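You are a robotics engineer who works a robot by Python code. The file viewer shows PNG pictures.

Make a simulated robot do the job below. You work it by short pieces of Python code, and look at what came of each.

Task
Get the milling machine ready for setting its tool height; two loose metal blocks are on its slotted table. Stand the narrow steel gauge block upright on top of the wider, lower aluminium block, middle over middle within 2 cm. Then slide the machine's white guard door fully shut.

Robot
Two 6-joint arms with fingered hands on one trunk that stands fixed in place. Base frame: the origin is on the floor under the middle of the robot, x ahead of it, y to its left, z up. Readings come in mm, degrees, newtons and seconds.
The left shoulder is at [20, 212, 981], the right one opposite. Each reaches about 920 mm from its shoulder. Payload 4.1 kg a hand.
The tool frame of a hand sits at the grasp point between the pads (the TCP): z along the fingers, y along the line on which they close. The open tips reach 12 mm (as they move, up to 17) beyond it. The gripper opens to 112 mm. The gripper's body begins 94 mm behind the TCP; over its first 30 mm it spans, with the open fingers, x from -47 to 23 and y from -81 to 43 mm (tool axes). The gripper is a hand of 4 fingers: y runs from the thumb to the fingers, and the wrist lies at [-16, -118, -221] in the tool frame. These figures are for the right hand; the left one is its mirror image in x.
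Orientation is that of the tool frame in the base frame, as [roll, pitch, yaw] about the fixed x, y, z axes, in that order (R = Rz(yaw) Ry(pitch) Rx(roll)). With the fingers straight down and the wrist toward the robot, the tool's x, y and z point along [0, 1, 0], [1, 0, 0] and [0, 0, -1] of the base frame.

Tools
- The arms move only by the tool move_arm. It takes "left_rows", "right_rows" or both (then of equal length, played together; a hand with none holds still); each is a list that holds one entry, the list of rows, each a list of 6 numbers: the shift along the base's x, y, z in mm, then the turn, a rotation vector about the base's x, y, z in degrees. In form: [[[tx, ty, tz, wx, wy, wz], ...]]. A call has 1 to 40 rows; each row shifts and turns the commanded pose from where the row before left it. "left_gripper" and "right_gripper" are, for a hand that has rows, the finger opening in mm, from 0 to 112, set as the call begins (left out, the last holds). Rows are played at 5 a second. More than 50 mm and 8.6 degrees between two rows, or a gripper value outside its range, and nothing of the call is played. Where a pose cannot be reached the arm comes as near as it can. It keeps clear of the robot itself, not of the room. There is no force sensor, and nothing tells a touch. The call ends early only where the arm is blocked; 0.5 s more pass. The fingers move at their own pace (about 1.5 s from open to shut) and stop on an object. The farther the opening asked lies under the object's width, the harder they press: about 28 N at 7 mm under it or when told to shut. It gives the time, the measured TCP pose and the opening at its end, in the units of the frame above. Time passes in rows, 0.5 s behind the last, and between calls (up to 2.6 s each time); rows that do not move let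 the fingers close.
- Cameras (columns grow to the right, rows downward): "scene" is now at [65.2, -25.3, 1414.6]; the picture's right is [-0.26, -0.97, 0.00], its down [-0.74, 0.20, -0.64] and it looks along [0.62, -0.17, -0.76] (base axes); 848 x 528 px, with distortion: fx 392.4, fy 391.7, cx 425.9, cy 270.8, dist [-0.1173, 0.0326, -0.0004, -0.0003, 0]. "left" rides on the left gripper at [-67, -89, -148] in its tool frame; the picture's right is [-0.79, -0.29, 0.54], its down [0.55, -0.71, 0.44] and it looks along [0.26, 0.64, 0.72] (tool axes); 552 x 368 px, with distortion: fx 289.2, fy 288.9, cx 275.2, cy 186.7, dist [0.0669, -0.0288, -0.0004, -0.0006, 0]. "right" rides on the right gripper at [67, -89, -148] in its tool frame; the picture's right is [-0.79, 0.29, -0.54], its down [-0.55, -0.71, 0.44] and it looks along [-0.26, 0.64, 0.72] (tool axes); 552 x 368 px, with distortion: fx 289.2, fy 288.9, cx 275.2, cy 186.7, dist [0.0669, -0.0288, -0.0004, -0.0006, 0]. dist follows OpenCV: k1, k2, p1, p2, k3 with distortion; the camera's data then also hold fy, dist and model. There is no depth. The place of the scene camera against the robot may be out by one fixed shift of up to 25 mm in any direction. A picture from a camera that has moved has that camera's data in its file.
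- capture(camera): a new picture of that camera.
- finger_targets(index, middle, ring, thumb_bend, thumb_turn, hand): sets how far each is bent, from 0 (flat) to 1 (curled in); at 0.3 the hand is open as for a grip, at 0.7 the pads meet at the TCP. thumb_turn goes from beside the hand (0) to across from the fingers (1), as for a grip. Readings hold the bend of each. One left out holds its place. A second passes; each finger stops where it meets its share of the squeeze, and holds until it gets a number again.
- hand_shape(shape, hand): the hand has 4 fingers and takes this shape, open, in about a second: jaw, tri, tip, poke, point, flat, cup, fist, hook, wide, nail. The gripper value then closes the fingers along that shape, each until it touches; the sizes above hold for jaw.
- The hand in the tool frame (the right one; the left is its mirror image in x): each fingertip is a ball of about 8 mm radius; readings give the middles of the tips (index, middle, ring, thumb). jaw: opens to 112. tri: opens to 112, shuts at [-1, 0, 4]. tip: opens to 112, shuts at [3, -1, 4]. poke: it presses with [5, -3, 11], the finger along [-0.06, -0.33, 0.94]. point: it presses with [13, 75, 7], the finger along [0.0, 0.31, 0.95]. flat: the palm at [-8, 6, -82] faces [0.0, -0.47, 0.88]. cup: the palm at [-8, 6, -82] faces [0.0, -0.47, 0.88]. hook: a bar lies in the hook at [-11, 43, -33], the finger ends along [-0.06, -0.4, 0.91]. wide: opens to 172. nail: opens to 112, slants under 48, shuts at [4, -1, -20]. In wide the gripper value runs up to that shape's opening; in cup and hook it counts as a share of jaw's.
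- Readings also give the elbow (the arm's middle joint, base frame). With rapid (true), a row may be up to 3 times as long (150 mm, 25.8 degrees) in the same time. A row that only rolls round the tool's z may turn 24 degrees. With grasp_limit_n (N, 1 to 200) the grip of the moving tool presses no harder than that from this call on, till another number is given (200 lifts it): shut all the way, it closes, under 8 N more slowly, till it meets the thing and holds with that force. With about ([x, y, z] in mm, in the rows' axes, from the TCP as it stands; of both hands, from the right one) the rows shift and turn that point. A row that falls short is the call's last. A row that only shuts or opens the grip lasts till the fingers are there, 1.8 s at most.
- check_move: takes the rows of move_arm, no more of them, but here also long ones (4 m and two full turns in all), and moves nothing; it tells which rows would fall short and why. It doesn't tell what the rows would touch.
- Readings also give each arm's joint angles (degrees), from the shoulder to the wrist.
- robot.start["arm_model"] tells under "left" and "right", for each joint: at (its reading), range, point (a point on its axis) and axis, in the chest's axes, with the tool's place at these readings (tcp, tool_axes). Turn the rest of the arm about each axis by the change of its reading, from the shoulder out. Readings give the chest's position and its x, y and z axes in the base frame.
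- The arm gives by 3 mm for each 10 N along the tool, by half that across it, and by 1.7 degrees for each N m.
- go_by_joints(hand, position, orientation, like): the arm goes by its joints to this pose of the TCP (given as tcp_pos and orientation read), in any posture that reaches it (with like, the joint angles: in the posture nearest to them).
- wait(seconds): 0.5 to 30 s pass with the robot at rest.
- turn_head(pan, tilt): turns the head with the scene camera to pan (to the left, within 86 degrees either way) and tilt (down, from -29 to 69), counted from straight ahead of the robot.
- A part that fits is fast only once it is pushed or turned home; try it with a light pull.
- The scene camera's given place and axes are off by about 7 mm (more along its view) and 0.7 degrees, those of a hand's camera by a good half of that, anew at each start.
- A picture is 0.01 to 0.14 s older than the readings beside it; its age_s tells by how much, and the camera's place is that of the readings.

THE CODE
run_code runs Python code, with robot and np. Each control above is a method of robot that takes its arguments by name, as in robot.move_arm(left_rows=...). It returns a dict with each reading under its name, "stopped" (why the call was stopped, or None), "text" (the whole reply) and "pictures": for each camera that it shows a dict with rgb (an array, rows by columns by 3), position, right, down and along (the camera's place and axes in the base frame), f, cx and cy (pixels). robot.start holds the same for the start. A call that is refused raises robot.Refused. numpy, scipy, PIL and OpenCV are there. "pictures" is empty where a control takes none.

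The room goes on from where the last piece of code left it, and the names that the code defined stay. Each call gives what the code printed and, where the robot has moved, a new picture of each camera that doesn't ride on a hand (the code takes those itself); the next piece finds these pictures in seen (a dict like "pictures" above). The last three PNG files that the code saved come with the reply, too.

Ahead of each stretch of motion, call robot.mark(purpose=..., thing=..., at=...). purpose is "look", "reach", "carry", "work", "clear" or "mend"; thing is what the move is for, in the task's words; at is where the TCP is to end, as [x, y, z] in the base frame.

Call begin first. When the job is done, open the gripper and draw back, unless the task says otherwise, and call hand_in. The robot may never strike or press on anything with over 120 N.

Request:
begin()

```text
The code runs in /workdir/runs/start0.
time_s: 0.0
left_tcp_pos: [319.8, -23.6, 1248.5]
left_orientation: [-180.0, 0.0, 66.1]
left_finger_gap: 111.7
left_shape: jaw
left_bend: [0.3, 0.3, 0.3, 0.3, 0.97]
left_fingertips: [[-12.3, 63.6, 4.3], [10.8, 64.5, 4.1], [34.4, 64.3, 0.1], [0.5, -63.9, 1.3]]
left_joint angles: [-66.8, 9.1, 0.0, 87.2, -32.9, 74.6, 43.3]
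left_elbow: [56.9, 253.5, 1351.0]
right_tcp_pos: [306.2, -348.7, 1276.0]
right_orientation: [-180.0, -0.1, 66.0]
right_finger_gap: 111.4
right_shape: jaw
right_bend: [0.3, 0.3, 0.3, 0.3, 0.97]
right_fingertips: [[12.2, 62.8, 3.7], [-11.3, 64.1, 4.3], [-33.7, 64.2, -0.2], [0.0, -63.2, 2.3]]
right_joint angles: [-37.9, -15.6, 0.0, 90.4, -47.4, 93.1, 47.5]
right_elbow: [-29.5, -376.4, 1315.1]
chest position: [-0.7, -0.0, 980.4]
chest axes: [[1.0, 0.0, 0.0], [0.0, 1.0, 0.0], [0.0, 0.0, 1.0]]
head pan, tilt: [-14.9, 49.9]
at 0 s; pictures: scene
```

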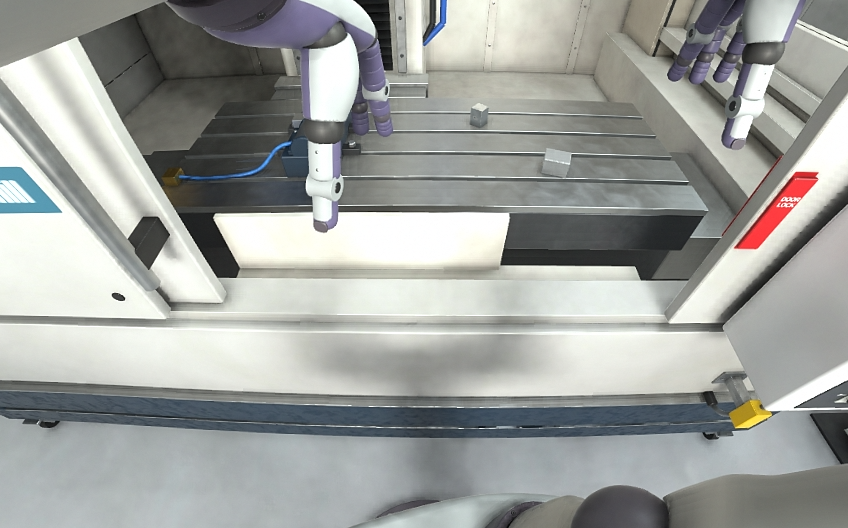

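```python
from PIL import Image
import cv2, json
print(robot.start.keys())
for k,v in robot.start.items():
    if k not in ('pictures','text'): print(k, v)
P={}
for c in ['scene','left','right']:
    r=robot.capture(camera=c)
    p=r['pictures'][c]; P[c]=p
    print(c,{k:v for k,v in p.items() if k!='rgb'})
    im=Image.fromarray(p['rgb']); im=im.resize((im.width*2,im.height*2),Image.LANCZOS); im.save(f'{c}0.png')
```

```text
dict_keys(['stopped', 'text', 'time_s', 'left_tcp_pos', 'left_orientation', 'left_finger_gap', 'left_shape', 'left_bend', 'left_fingertips', 'left_joint angles', 'left_elbow', 'right_tcp_pos', 'right_orientation', 'right_finger_gap', 'right_shape', 'right_bend', 'right_fingertips', 'right_joint angles', 'right_elbow', 'chest position', 'chest axes', 'head pan, tilt', 'pictures', 'arm_model'])
stopped None
time_s 0.0
left_tcp_pos [319.8, -23.6, 1248.5]
left_orientation [-180.0, 0.0, 66.1]
left_finger_gap 111.7
left_shape jaw
left_bend [0.3, 0.3, 0.3, 0.3, 0.97]
left_fingertips [[-12.3, 63.6, 4.3], [10.8, 64.5, 4.1], [34.4, 64.3, 0.1], [0.5, -63.9, 1.3]]
left_joint angles [-66.8, 9.1, 0.0, 87.2, -32.9, 74.6, 43.3]
left_elbow [56.9, 253.5, 1351.0]
right_tcp_pos [306.2, -348.7, 1276.0]
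right_orientation [-180.0, -0.1, 66.0]
right_finger_gap 111.4
right_shape jaw
right_bend [0.3, 0.3, 0.3, 0.3, 0.97]
right_fingertips [[12.2, 62.8, 3.7], [-11.3, 64.1, 4.3], [-33.7, 64.2, -0.2], [0.0, -63.2, 2.3]]
right_joint angles [-37.9, -15.6, 0.0, 90.4, -47.4, 93.1, 47.5]
right_elbow [-29.5, -376.4, 1315.1]
chest position [-0.7, -0.0, 980.4]
chest axes [[1.0, 0.0, 0.0], [0.0, 1.0, 0.0], [0.0, 0.0, 1.0]]
head pan, tilt [-14.9, 49.9]
arm_model {'left': {'at': [-66.78, 9.12, 0.0, 87.19, -32.89, 74.56, 43.25], 'range': [[-129.0, 129.0], [-84.0, 118.0], [0.0, 0.0], [2.0, 147.0], [-164.0, 164.0], [-115.0, 115.0], [-172.0, 172.0]], 'point': [[20.0, 156.6, -151.4], [20.0, 211.9, 0.0], [27.0, 234.4, 109.2], [57.4, 254.0, 369.7], [94.2, 182.5, 423.8], [218.8, 39.3, 489.6], [257.3, 22.2, 433.7]], 'axis': [[0.0, 0.3429, 0.9394], [0.919, 0.3704, -0.1352], [0.0, 0.0, 0.0], [0.919, 0.3704, -0.1352], [-0.3919, 0.8957, -0.2099], [0.7953, 0.4446, 0.4123], [-0.5503, 0.2437, 0.7986]], 'slides': [False, False, False, False, False, False, False], 'tcp': [320.2, -23.7, 268.3], 'tool_axes': [[0.4048, 0.9144, -0.0002], [0.9144, -0.4048, 0.0], [-0.0001, -0.0002, -1.0]]}, 'right': {'at': [-37.94, -15.59, 0.0, 90.37, -47.38, 93.13, 47.45], 'range': [[-129.0, 129.0], [-84.0, 118.0], [0.0, 0.0], [2.0, 147.0], [-164.0, 164.0], [-115.0, 115.0], [-172.0, 172.0]], 'point': [[20.0, -156.6, -151.4], [20.0, -211.9, 0.0], [-3.7, -266.1, 94.7], [-31.3, -375.8, 332.3], [29.6, -351.3, 403.6], [191.4, -315.7, 517.3], [229.9, -332.7, 461.4]], 'axis': [[0.0, 0.3429, -0.9394], [-0.6149, 0.7408, 0.2704], [0.0, 0.0, 0.0], [-0.6149, 0.7408, 0.2704], [0.761, 0.4673, 0.45], [-0.264, 0.8567, -0.4432], [0.5503, -0.2436, -0.7987]], 'slides': [False, False, False, False, False, False, False], 'tcp': [306.2, -348.4, 295.9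], 'tool_axes': [[0.4051, 0.9143, 0.0002], [0.9143, -0.4051, -0.0001], [0.0, 0.0002, -1.0]]}}
scene {'position': array([  65.2,  -25.3, 1414.6]), 'right': array([-0.2573, -0.9663,  0.    ]), 'down': array([-0.7388,  0.1967, -0.6446]), 'along': array([ 0.6229, -0.1658, -0.7645]), 'f': 392.4, 'cx': 425.9, 'cy': 270.8, 'fy': 391.7, 'dist': array([-0.1173,  0.0326, -0.0004, -0.0003,  0.    ]), 'model': 'radial', 'age_s': 0.047}
left {'position': array([ 210. ,  -48.5, 1395.4]), 'right': array([-0.5819, -0.6099, -0.5381]), 'down': array([-0.4266,  0.7921, -0.4366]), 'along': array([ 0.6925, -0.0244, -0.721 ]), 'f': 289.2, 'cx': 275.2, 'cy': 186.7, 'fy': 288.9, 'dist': array([ 0.0669, -0.0288, -0.0004, -0.0006,  0.    ]), 'model': 'radial', 'age_s': 0.028}
right {'position': array([ 250.6, -251.4, 1422.3]), 'right': array([-0.059 , -0.8411,  0.5376]), 'down': array([-0.8737, -0.217 , -0.4354]), 'along': array([ 0.4828, -0.4954, -0.7221]), 'f': 289.2, 'cx': 275.2, 'cy': 186.7, 'fy': 288.9, 'dist': array([ 0.0669, -0.0288, -0.0004, -0.0006,  0.    ]), 'model': 'radial', 'age_s': 0.026}
at 0 s; pictures: scene0.png, left0.png, right0.png
```

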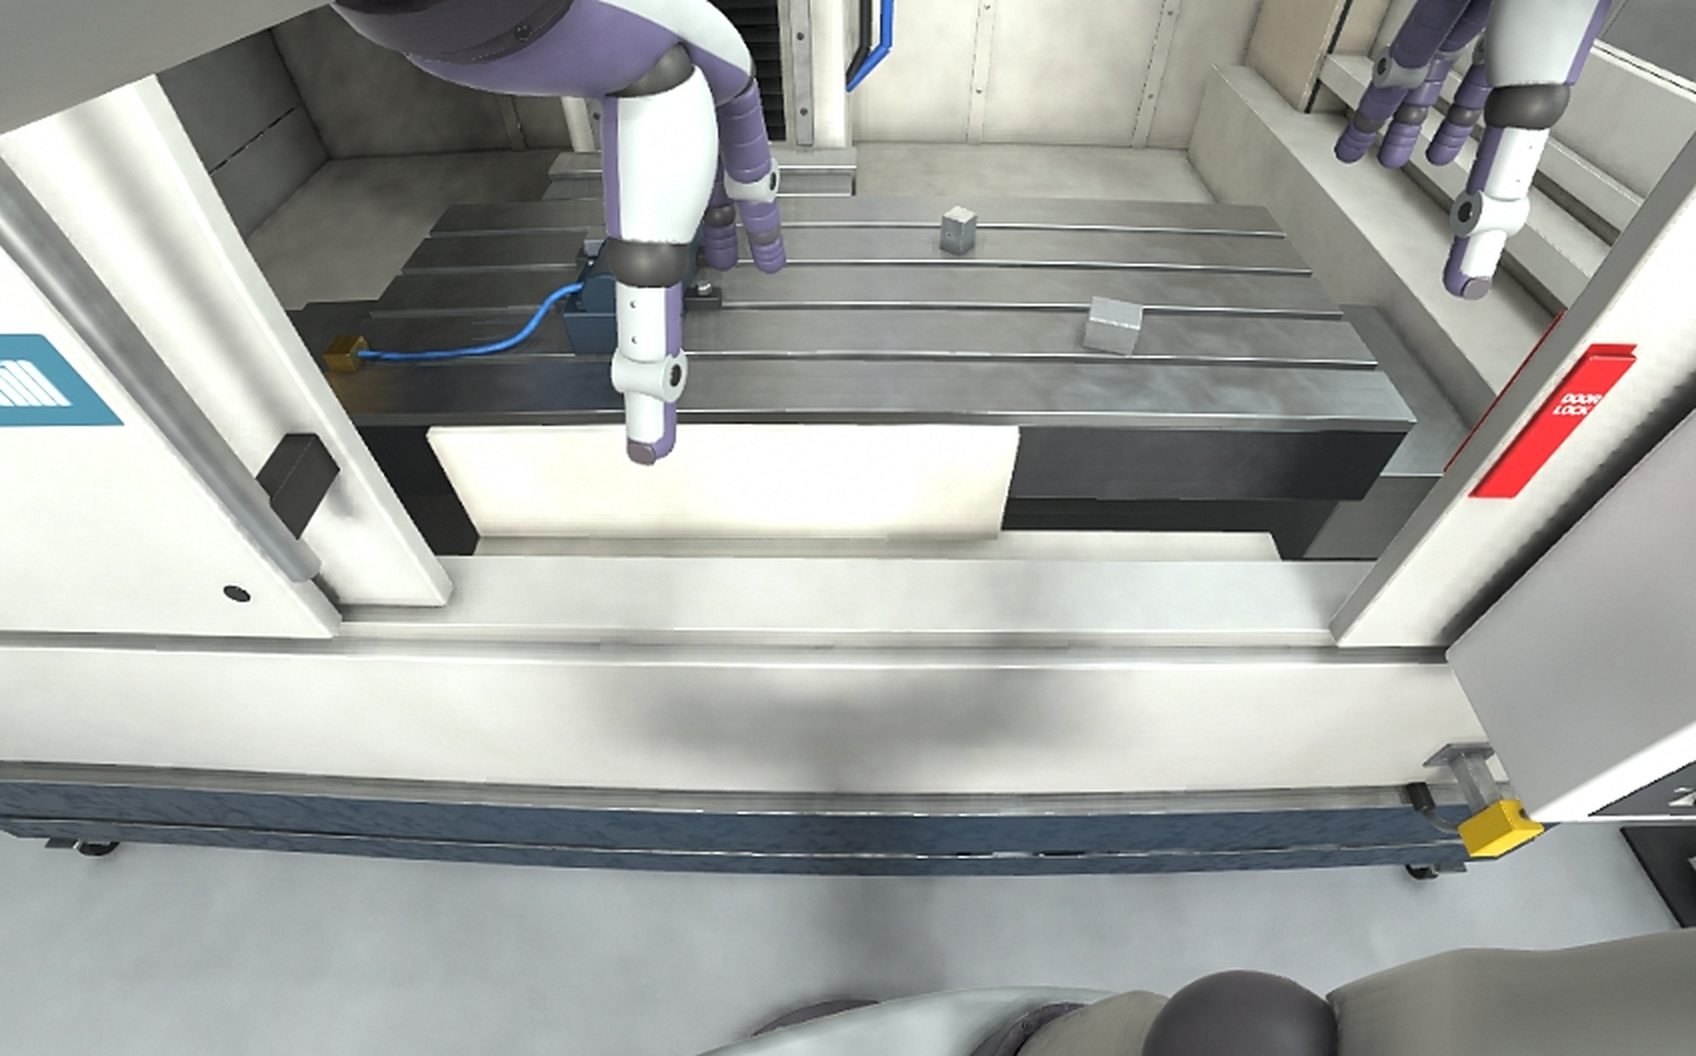

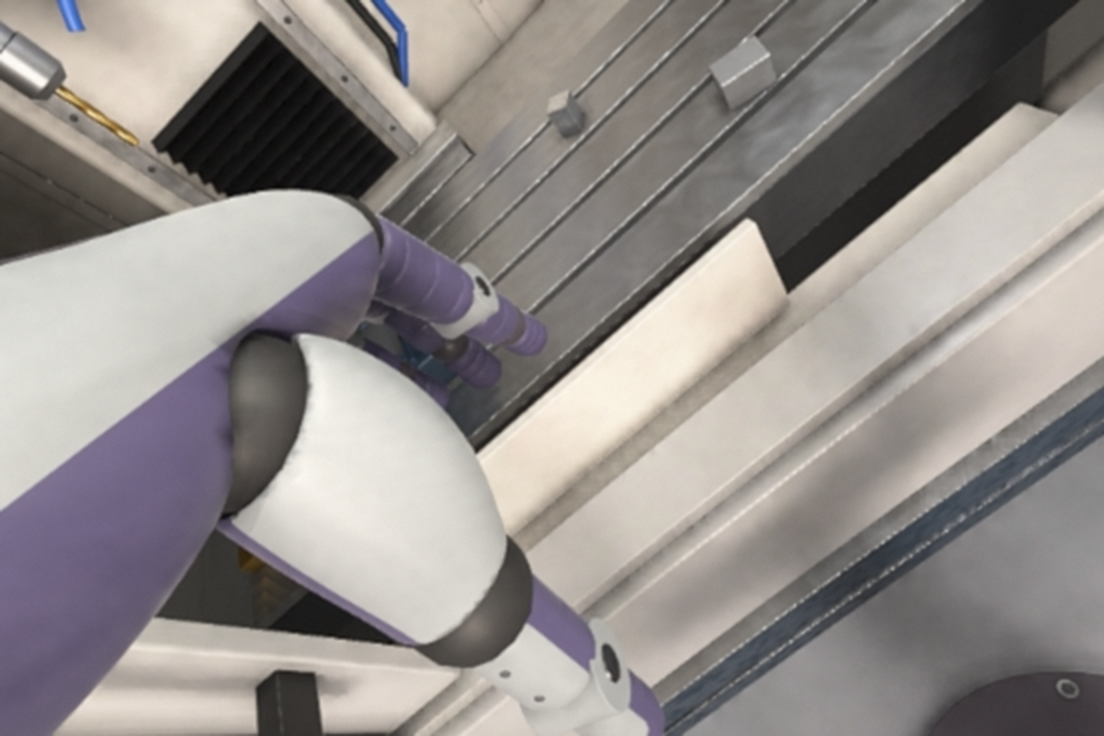

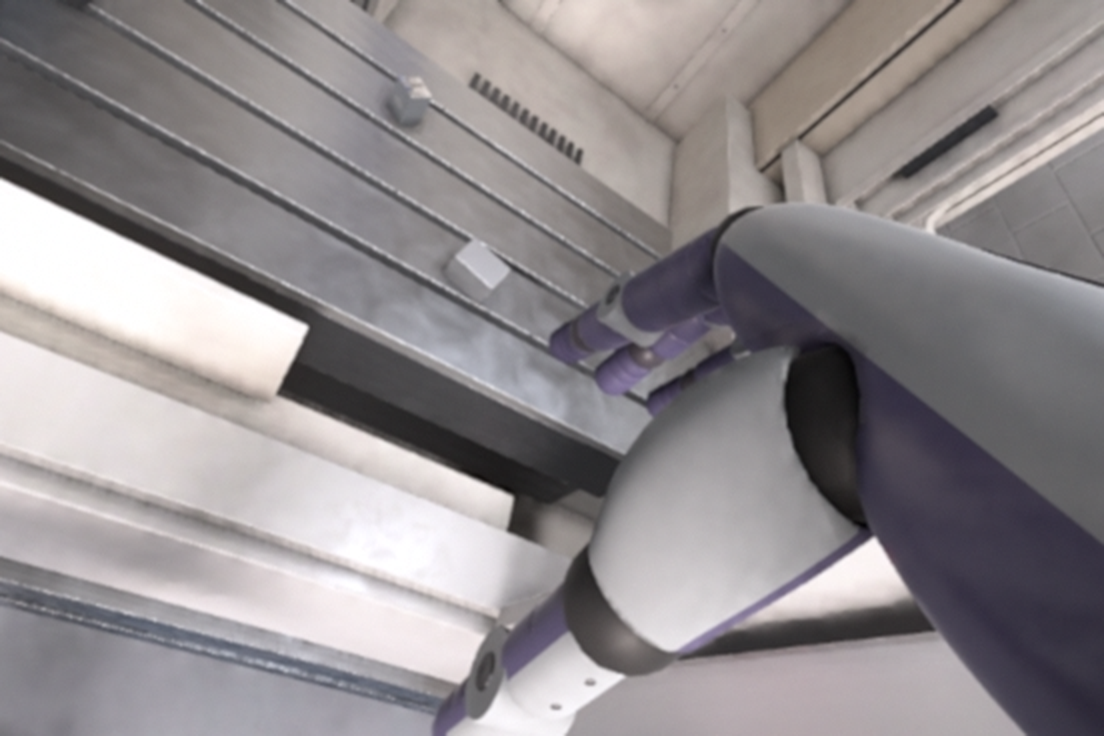

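```python
from PIL import ImageDraw
def K(p): return np.array([[p['f'],0,p['cx']],[0,p['fy'],p['cy']],[0,0,1.]])
def Rm(p): return np.array([p['right'],p['down'],p['along']])
def ray(p,uv):
    n=cv2.undistortPointsIter(np.array([[uv]],float),K(p),np.array(p['dist'],float),None,None,(3,100,1e-9))[0,0]
    d=Rm(p).T@np.array([n[0],n[1],1.]); return d/np.linalg.norm(d)
def proj(p,X):
    X=np.atleast_2d(np.array(X,float)); c=(X-p['position'])@Rm(p).T
    return cv2.projectPoints(c,np.zeros(3),np.zeros(3),K(p),np.array(p['dist'],float))[0].reshape(-1,2)
def tri(obs):
    A=np.zeros((3,3));b=np.zeros(3)
    for p,uv in obs:
        d=ray(p,uv);M=np.eye(3)-np.outer(d,d);A+=M;b+=M@p['position']
    X=np.linalg.solve(A,b)
    return X.round(1),[ (proj(p,X)[0]-uv).round(1).tolist() for p,uv in obs]
def onz(p,uv,z):
    d=ray(p,uv);return (p['position']+d*(z-p['position'][2])/d[2]).round(1)
def crop(p,c,h=25,s=12,step=5):
    x0=int(c[0]-h);y0=int(c[1]-h)
    im=Image.fromarray(p['rgb']).crop((x0,y0,x0+2*h,y0+2*h)).resize((2*h*s,2*h*s),Image.BICUBIC)
    d=ImageDraw.Draw(im)
    for x in range(x0,x0+2*h):
        if x%step==0: d.line([((x-x0+.5)*s,0),((x-x0+.5)*s,8)],fill='red'); d.text(((x-x0+.5)*s-8,10),str(x),fill='red')
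    for y in range(y0,y0+2*h):
        if y%step==0: d.line([(0,(y-y0+.5)*s),(8,(y-y0+.5)*s)],fill='red'); d.text((10,(y-y0+.5)*s-5),str(y),fill='red')
    return im
def sheet(ims,name,cols=3):
    w=max(i.width for i in ims);h=max(i.height for i in ims)
    rows=(len(ims)+cols-1)//cols
    S=Image.new('RGB',(w*cols,h*rows))
    for k,i in enumerate(ims): S.paste(i,((k%cols)*w,(k//cols)*h))
    S.save(name)
sheet([crop(P['scene'],(480,115)),crop(P['left'],(283,57)),crop(P['right'],(205,50)),crop(P['scene'],(556,163)),crop(P['left'],(371,36)),crop(P['right'],(239,134))],'z.png')
print(tri([(P['scene'],(479,115)),(P['left'],(283,57)),(P['right'],(204.5,50))]))
print(tri([(P['scene'],(556.5,162)),(P['left'],(371,36)),(P['right'],(239,134))]))
```

```text
(array([ 980.3, -406.9,  902.5]), [[-3.1, -1.9], [3.8, 0.2], [0.6, -1.2]])
(array([ 736.4, -514.2,  895.3]), [[-2.2, -1.3], [3.1, 0.4], [0.8, -1.0]])
at 0 s; pictures: z.png
```

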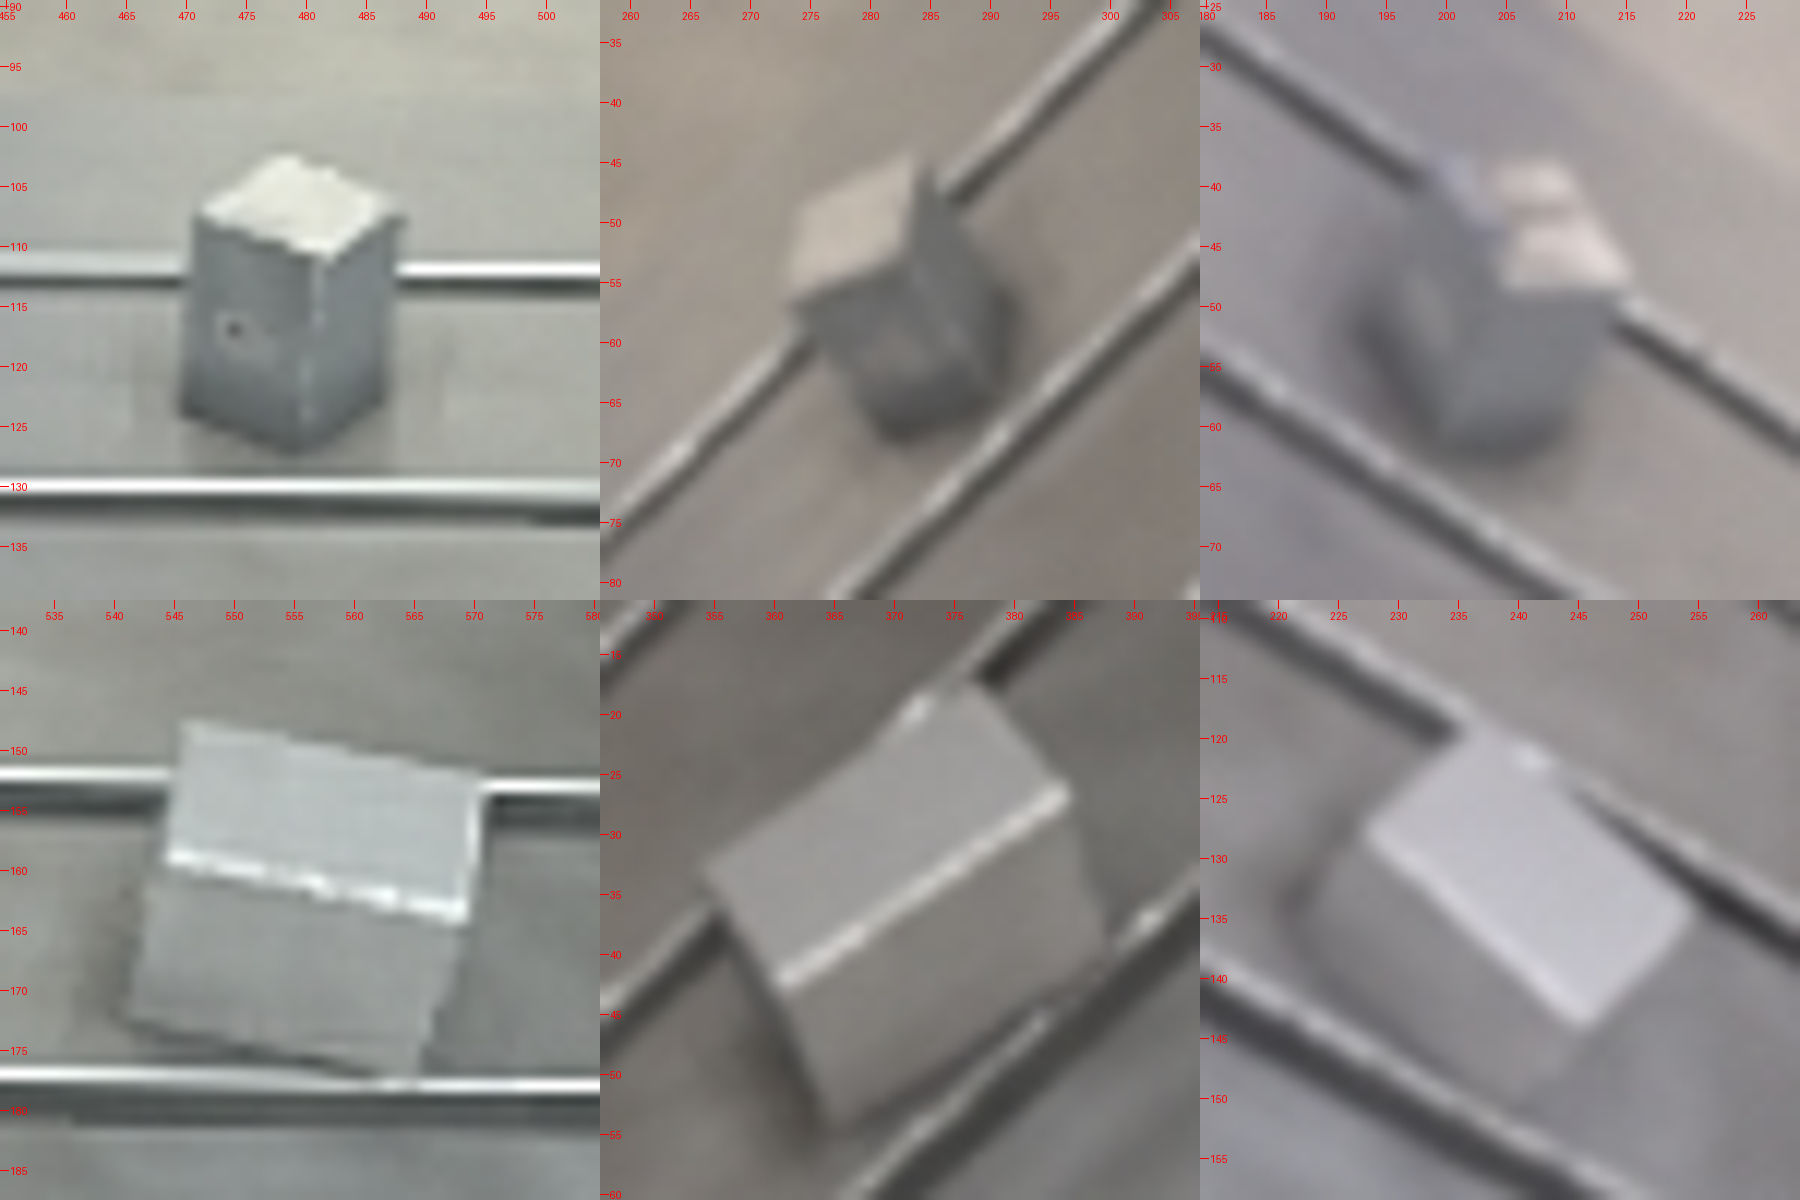

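```python
from scipy.spatial.transform import Rotation as Rot
def Rof(o): return Rot.from_euler('xyz',o,degrees=True).as_matrix()
S=robot.start
def tips(S,h): return np.array(S[h+'_tcp_pos'])+np.array(S[h+'_fingertips'])@Rof(S[h+'_orientation']).T
def mark(p,pts,col='red'):
    im=Image.fromarray(p['rgb']).copy(); 
    return im
ims=[]
for c in P:
    s=2
    im=Image.fromarray(P[c]['rgb']).resize((P[c]['rgb'].shape[1]*s,P[c]['rgb'].shape[0]*s),Image.LANCZOS); d=ImageDraw.Draw(im)
    for h in ['left','right']:
        if c in('scene',h):
            uv=proj(P[c],tips(S,h)); print(c,h,uv.round(1).tolist())
def cropm(p,c,pts,h=50,s=6):
    im=crop(p,c,h,s,10); d=ImageDraw.Draw(im); x0=int(c[0]-h);y0=int(c[1]-h)
    for u,v in pts:
        x=(u-x0+.5)*s;y=(v-y0+.5)*s; d.ellipse([x-3,y-3,x+3,y+3],fill='lime')
    return im
sheet([cropm(P['scene'],(370,115),proj(P['scene'],tips(S,'left'))),cropm(P['scene'],(325,210),proj(P['scene'],tips(S,'left'))),cropm(P['scene'],(705,100),proj(P['scene'],tips(S,'right'))),
cropm(P['left'],(245,175),proj(P['left'],tips(S,'left'))),cropm(P['right'],(305,180),proj(P['right'],tips(S,'right')))],'z.png')
```

```text
scene left [[372.9, 124.7], [347.1, 122.2], [320.3, 116.5], [303.5, 220.9]]
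scene right [[681.1, 66.7], [704.2, 69.7], [729.3, 67.8], [745.5, 133.8]]
left left [[267.3, 169.7], [243.8, 185.3], [218.1, 199.6], [313.7, 360.3]]
right right [[283.5, 169.0], [307.0, 185.3], [332.0, 198.3], [234.5, 357.3]]
at 0 s; pictures: z.png
```

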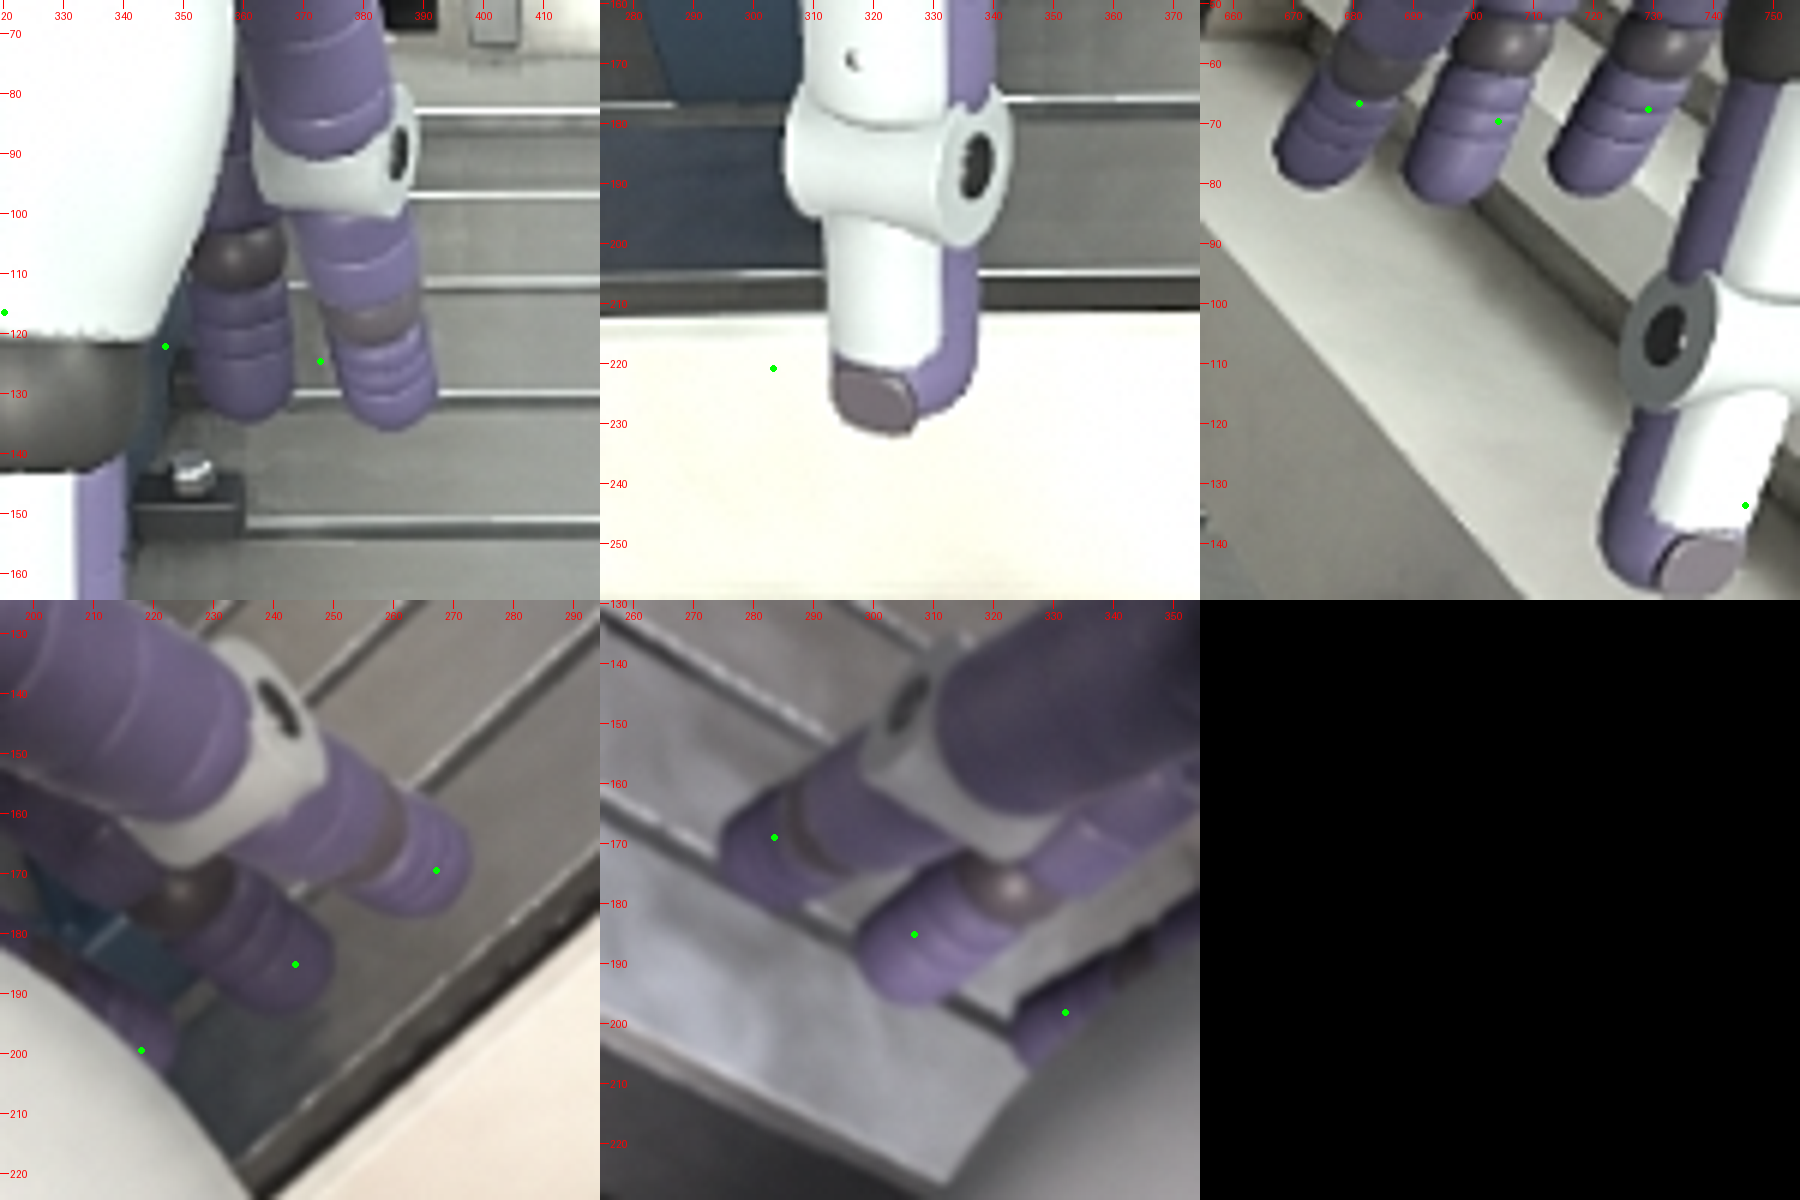

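```python
sheet([crop(P['scene'],(505,240),50,6,10),crop(P['left'],(385,130),50,6,10),crop(P['right'],(145,180),50,6,10),
crop(P['scene'],(670,250),50,6,10),crop(P['left'],(502,60),50,6,10),crop(P['right'],(275,240),50,6,10)],'z.png')
sheet([crop(P['scene'],(165,260),75,4,10),crop(P['left'],(165,320),75,4,10),crop(P['scene'],(610,70),75,4,10),crop(P['right'],(340,75),75,4,10),crop(P['scene'],(420,60),60,5,10),crop(P['left'],(200,60),60,5,10)],'z2.png',2)
```

```text
at 0 s; pictures: z.png, z2.png
```

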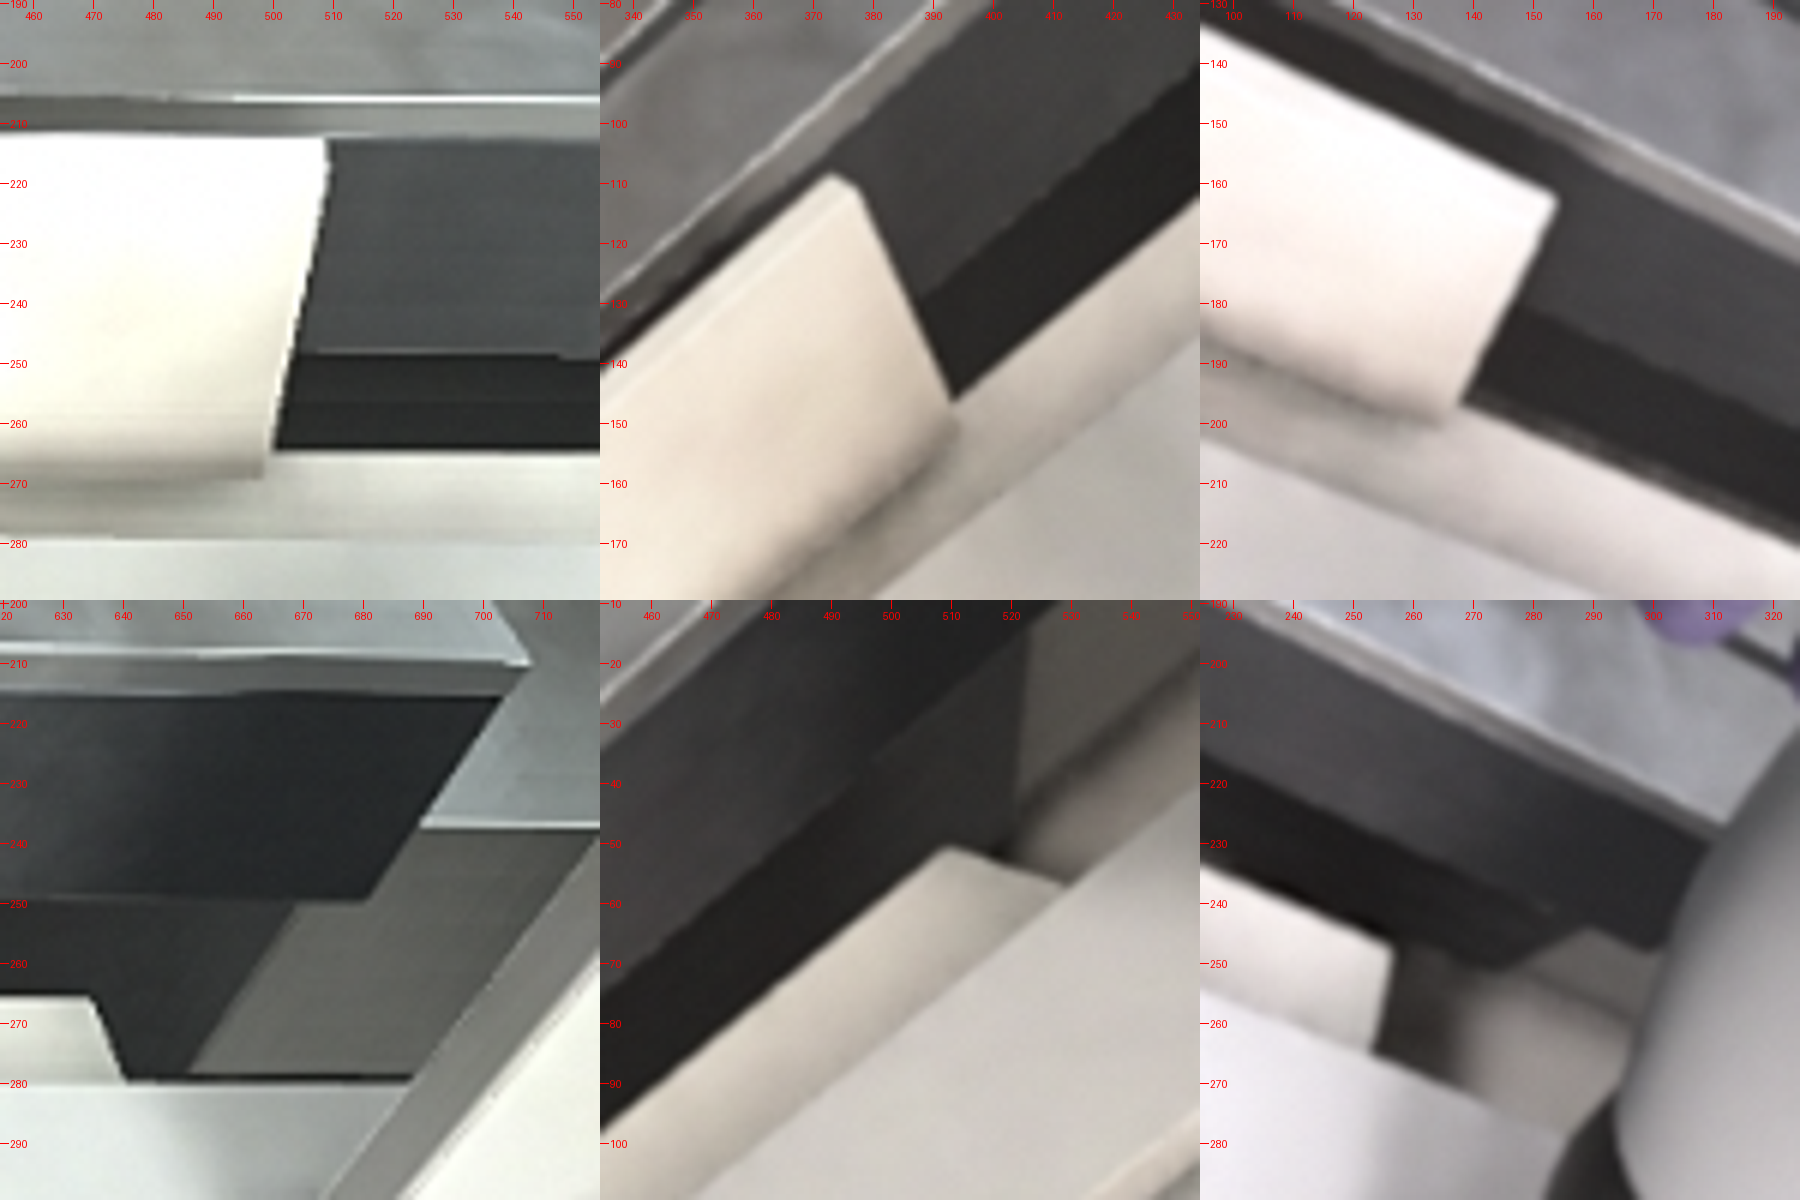

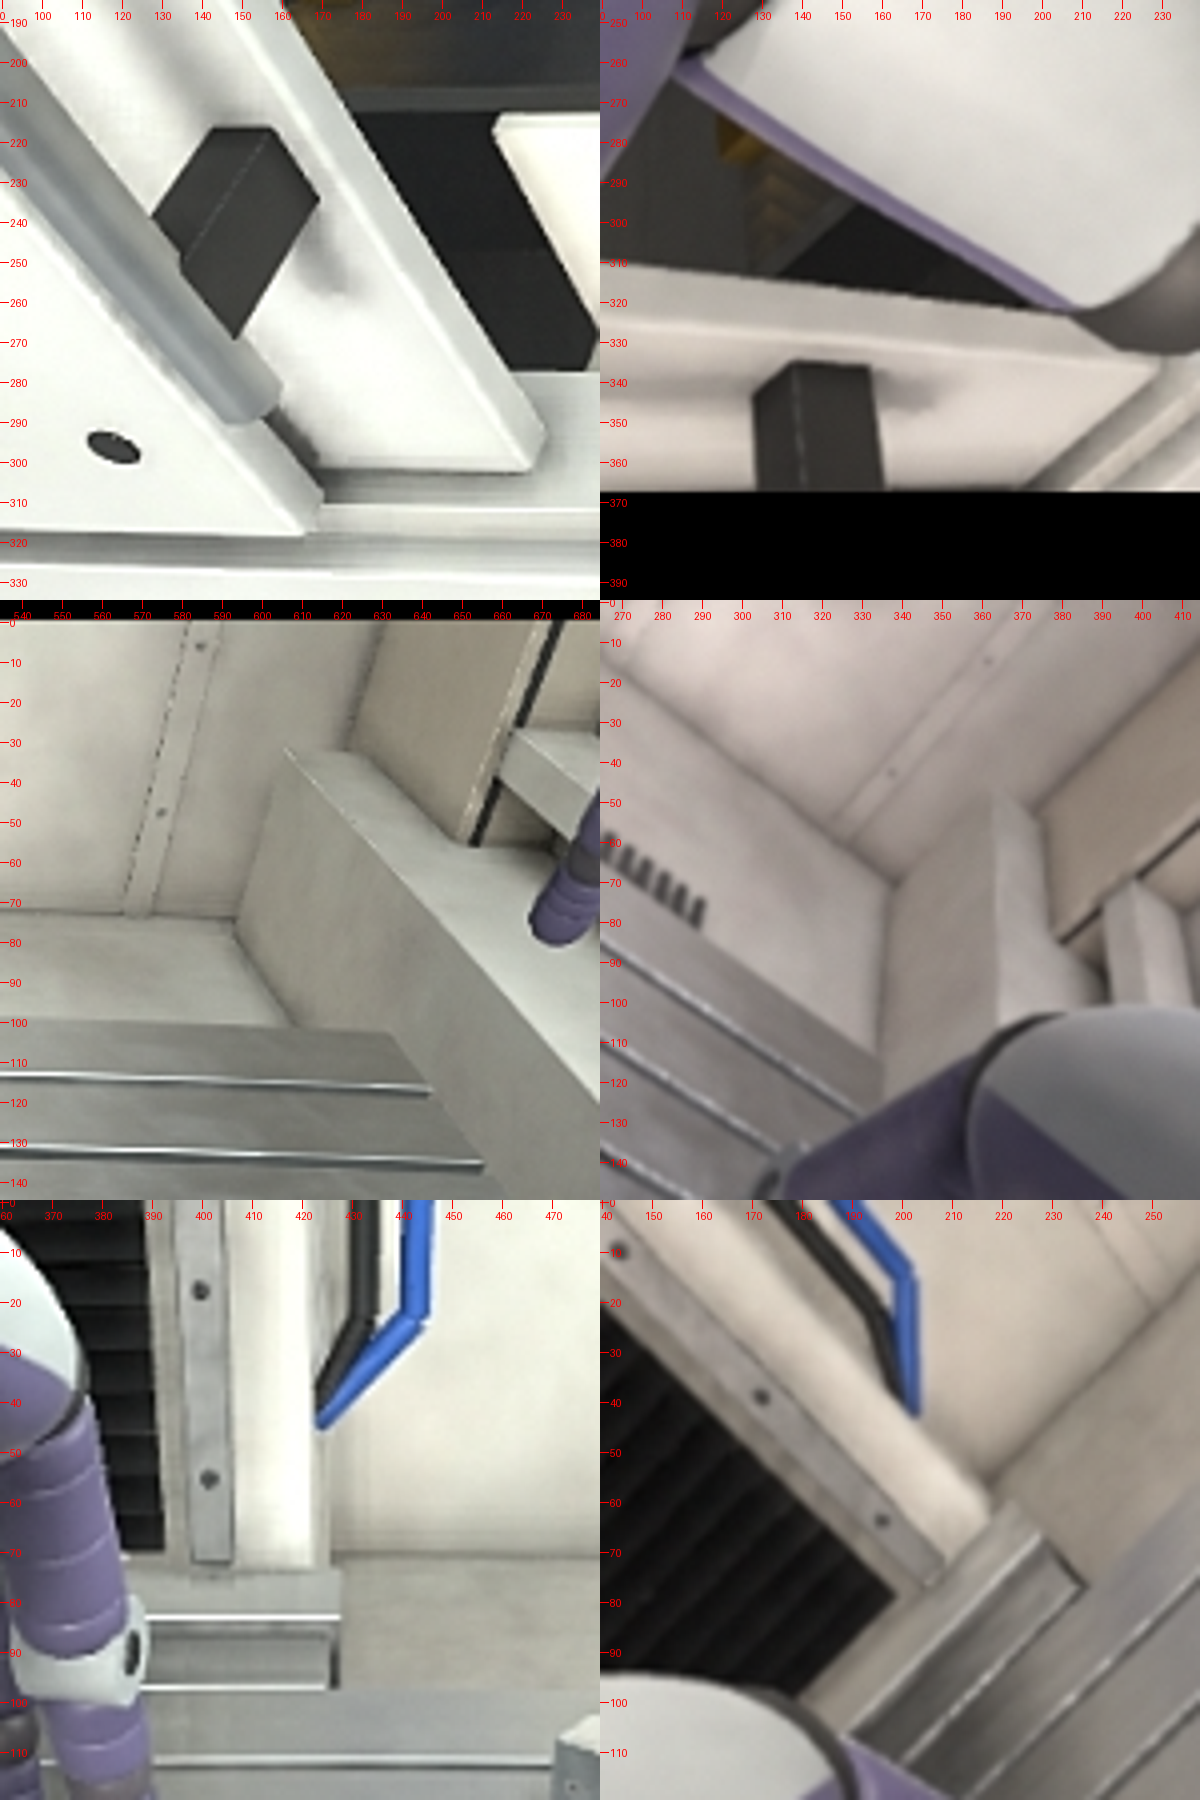

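```python
from scipy.optimize import least_squares
pts={
'g_top_near':{'scene':(481.2,111),'left':(282.5,53),'right':(204.5,48.5)},
'g_top_left':{'scene':(470.7,107.3),'left':(273,56.5),'right':(198.5,38)},
'g_top_right':{'scene':(488.3,107),'left':(284.5,43.5),'right':(215.8,48)},
'g_top_far':{'scene':(478.3,102.3),'right':(209.7,37.7)},
'a_nl':{'scene':(544.3,159),'left':(360.5,42.5),'right':(227,128)},
'a_nr':{'scene':(569.3,163.8),'left':(384.7,26.5),'right':(245.3,144.2)},
'a_fl':{'scene':(545.7,147.3),'left':(354,33),'right':(236.5,118.5)},
'a_fr':{'scene':(571,152),'left':(376.5,17),'right':(255,134.3)},
'a_bl':{'scene':(541.2,172.5),'left':(365,54.5),'right':(222,135.5)},
'plate_tr':{'scene':(508.7,212.6),'left':(373.2,108.2),'right':(153.7,162)},
'plate_br':{'scene':(498.5,269),'left':(394.5,151),'right':(135,201)},
'cover':{'scene':(634.7,265.5),'left':(509.5,50.3),'right':(256.7,247.5)},
'table_nr':{'scene':(708,210),'right':(312,226.5)},
'bolt1':{'scene':(399.6,17.8),'left':(171.8,38.8)},
'bolt2':{'scene':(401.3,55.3),'left':(195.8,63.8)},
'rivet1':{'scene':(584.5,6),'right':(361.5,14.5)},
'rivet2':{'scene':(574.7,47.6),'right':(337.3,42.8)},
'corner':{'scene':(593,74.5),'right':(338,70.5)},
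'blk1':{'scene':(157.5,216.3),'left':(137,334.3)},
'blk2':{'scene':(169.3,234.3),'left':(157,336)},
'blk3':{'scene':(143,216.3),'left':(127.5,343)},
'jambL':{'scene':(222,301.7),'left':(228.5,337)},
}
tl=tips(S,'left');tr=tips(S,'right')
known=[('scene',tl[0],(384.5,128.5)),('scene',tl[1],(360,127)),('scene',tl[3],(325.5,221)),('scene',tr[0],(673.5,74.3)),('scene',tr[1],(696,76.5)),('scene',tr[2],(719.3,75.3)),('scene',tr[3],(732.5,138.5)),
('left',tl[0],(264,168.5)),('left',tl[1],(241,184.5)),('right',tr[0],(283.3,172)),('right',tr[1],(306.3,188))]
def adj(p,e):
    # e: shift (camera axes), rot (camera axes, deg)
    q=dict(p);R=Rm(p);q['position']=p['position']+R.T@e[:3]
    R2=Rot.from_rotvec(np.radians(e[3:6])).as_matrix()@R
    q['right'],q['down'],q['along']=R2
    return q
names=list(pts)
X0=np.array([tri([(P[c],uv) for c,uv in pts[n].items()])[0] for n in names])
def cams(x): return {c:adj(P[c],x[6*i:6*i+6]) for i,c in enumerate(['scene','left','right'])}
def res(x):
    C=cams(x);X=x[18:].reshape(-1,3);r=[]
    for n,Xi in zip(names,X):
        for c,uv in pts[n].items(): r+=list((proj(C[c],Xi)[0]-uv)/0.6)
    for c,Xi,uv in known: r+=list((proj(C[c],Xi)[0]-uv)/1.2)
    r+=list(x[0:3]/15)+list(x[3:6]/0.5)
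    for o in(6,12): r+=list(x[o:o+3]/2.5)+list(x[o+3:o+6]/0.3)
    return np.array(r)
sol=least_squares(res,np.r_[np.zeros(18),X0.ravel()],loss='soft_l1')
print(sol.x[:18].reshape(3,6).round(2),sol.cost)
C=cams(sol.x);E={c:sol.x[6*i:6*i+6] for i,c in enumerate(['scene','left','right'])}
print(C['scene']['position']-P['scene']['position'])
XX={}
for n in names:
    XX[n]=tri([(C[c],uv) for c,uv in pts[n].items()]); print(n,XX[n])
for c,Xi,uv in known: print(c,(proj(C[c],Xi)[0]-uv).round(1))
```

```text
[[ -4.3    3.3  -25.04   0.09   0.54  -0.06]
 [  0.71   0.69   1.97   0.09  -0.45  -0.31]
 [ -0.79  -1.8   -1.07  -0.12  -0.31  -0.22]] 51.54498799797757
[-16.92991335   8.95504016  17.01746773]
g_top_near (array([ 968.1, -404.4,  919.3]), [[-0.1, 0.2], [0.2, -0.1], [-0.0, -0.3]])
g_top_left (array([1001.7, -387.3,  916.6]), [[0.1, -0.2], [0.1, 0.3], [0.0, -0.2]])
g_top_right (array([ 994.5, -436.8,  916.4]), [[0.4, -0.7], [-0.2, 0.7], [0.0, 0.3]])
g_top_far (array([1028.6, -418.7,  914.3]), [[-0.1, -0.1], [0.0, 0.2]])
a_nl (array([ 731.7, -475.7,  910.8]), [[0.0, -0.1], [0.3, 0.2], [0.0, -0.4]])
a_nr (array([ 698.3, -524.3,  912.1]), [[0.4, -0.0], [-0.2, 0.3], [-0.1, -0.2]])
a_fl (array([ 771.2, -499.7,  913.3]), [[0.4, 0.3], [-0.1, 0.0], [-0.2, -0.5]])
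a_fr (array([ 744.8, -555.2,  908.9]), [[0.3, 0.3], [0.0, -0.0], [-0.2, -0.4]])
a_bl (array([ 742.5, -482.9,  864.1]), [[-0.2, -0.2], [-0.1, 0.1], [0.1, 0.3]])
plate_tr (array([ 589.5, -327.1,  899. ]), [[-0.2, -0.1], [-0.2, -0.1], [0.1, 0.5]])
plate_br (array([ 580.4, -325.2,  731.2]), [[-0.0, 0.1], [0.2, 0.0], [-0.0, -0.2]])
cover (array([ 501.3, -649.3,  735.3]), [[0.1, 0.1], [0.3, -0.1], [-0.2, -0.3]])
table_nr (array([ 483.7, -706.8,  927.2]), [[-10.4, -4.1], [5.1, 7.4]])
bolt1 (array([2685.9, -529.4,  672.1]), [[-0.1, -0.0], [0.0, -0.0]])
bolt2 (array([1659.3, -328.6,  827.1]), [[-0.3, -0.0], [0.1, -0.1]])
rivet1 (array([ 2227.8, -1507.7,   803.2]), [[-0.1, -0.2], [-0.0, 0.1]])
rivet2 (array([ 2170. , -1470.2,   592.8]), [[0.1, 0.1], [-0.0, -0.2]])
corner (array([ 2120. , -1610.6,   442.9]), [[-0.2, -0.2], [0.0, 0.2]])
blk1 (array([ 614.6,  301.8, 1020.1]), [[-0.2, -0.2], [0.2, -0.0]])
blk2 (array([611.8, 300.5, 979.5]), [[0.1, 0.1], [-0.2, 0.0]])
blk3 (array([ 621. ,  326.9, 1020.4]), [[0.2, 0.1], [-0.2, 0.0]])
jambL (array([614. , 291.1, 774.4]), [[-0.6, -0.3], [0.6, -0.2]])
scene [0.3 2.2]
scene [0.7 1.3]
scene [-1.1 -0.7]
scene [ 0.8 -0.3]
scene [0.2 0.2]
scene [ 0.6 -0.4]
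scene [-1.2  0.1]
left [-0.1 -0.3]
left [-0.7 -0.3]
right [-0.4  0. ]
right [-0.1  0. ]
at 0 s; pictures: none, as the robot has not moved
```

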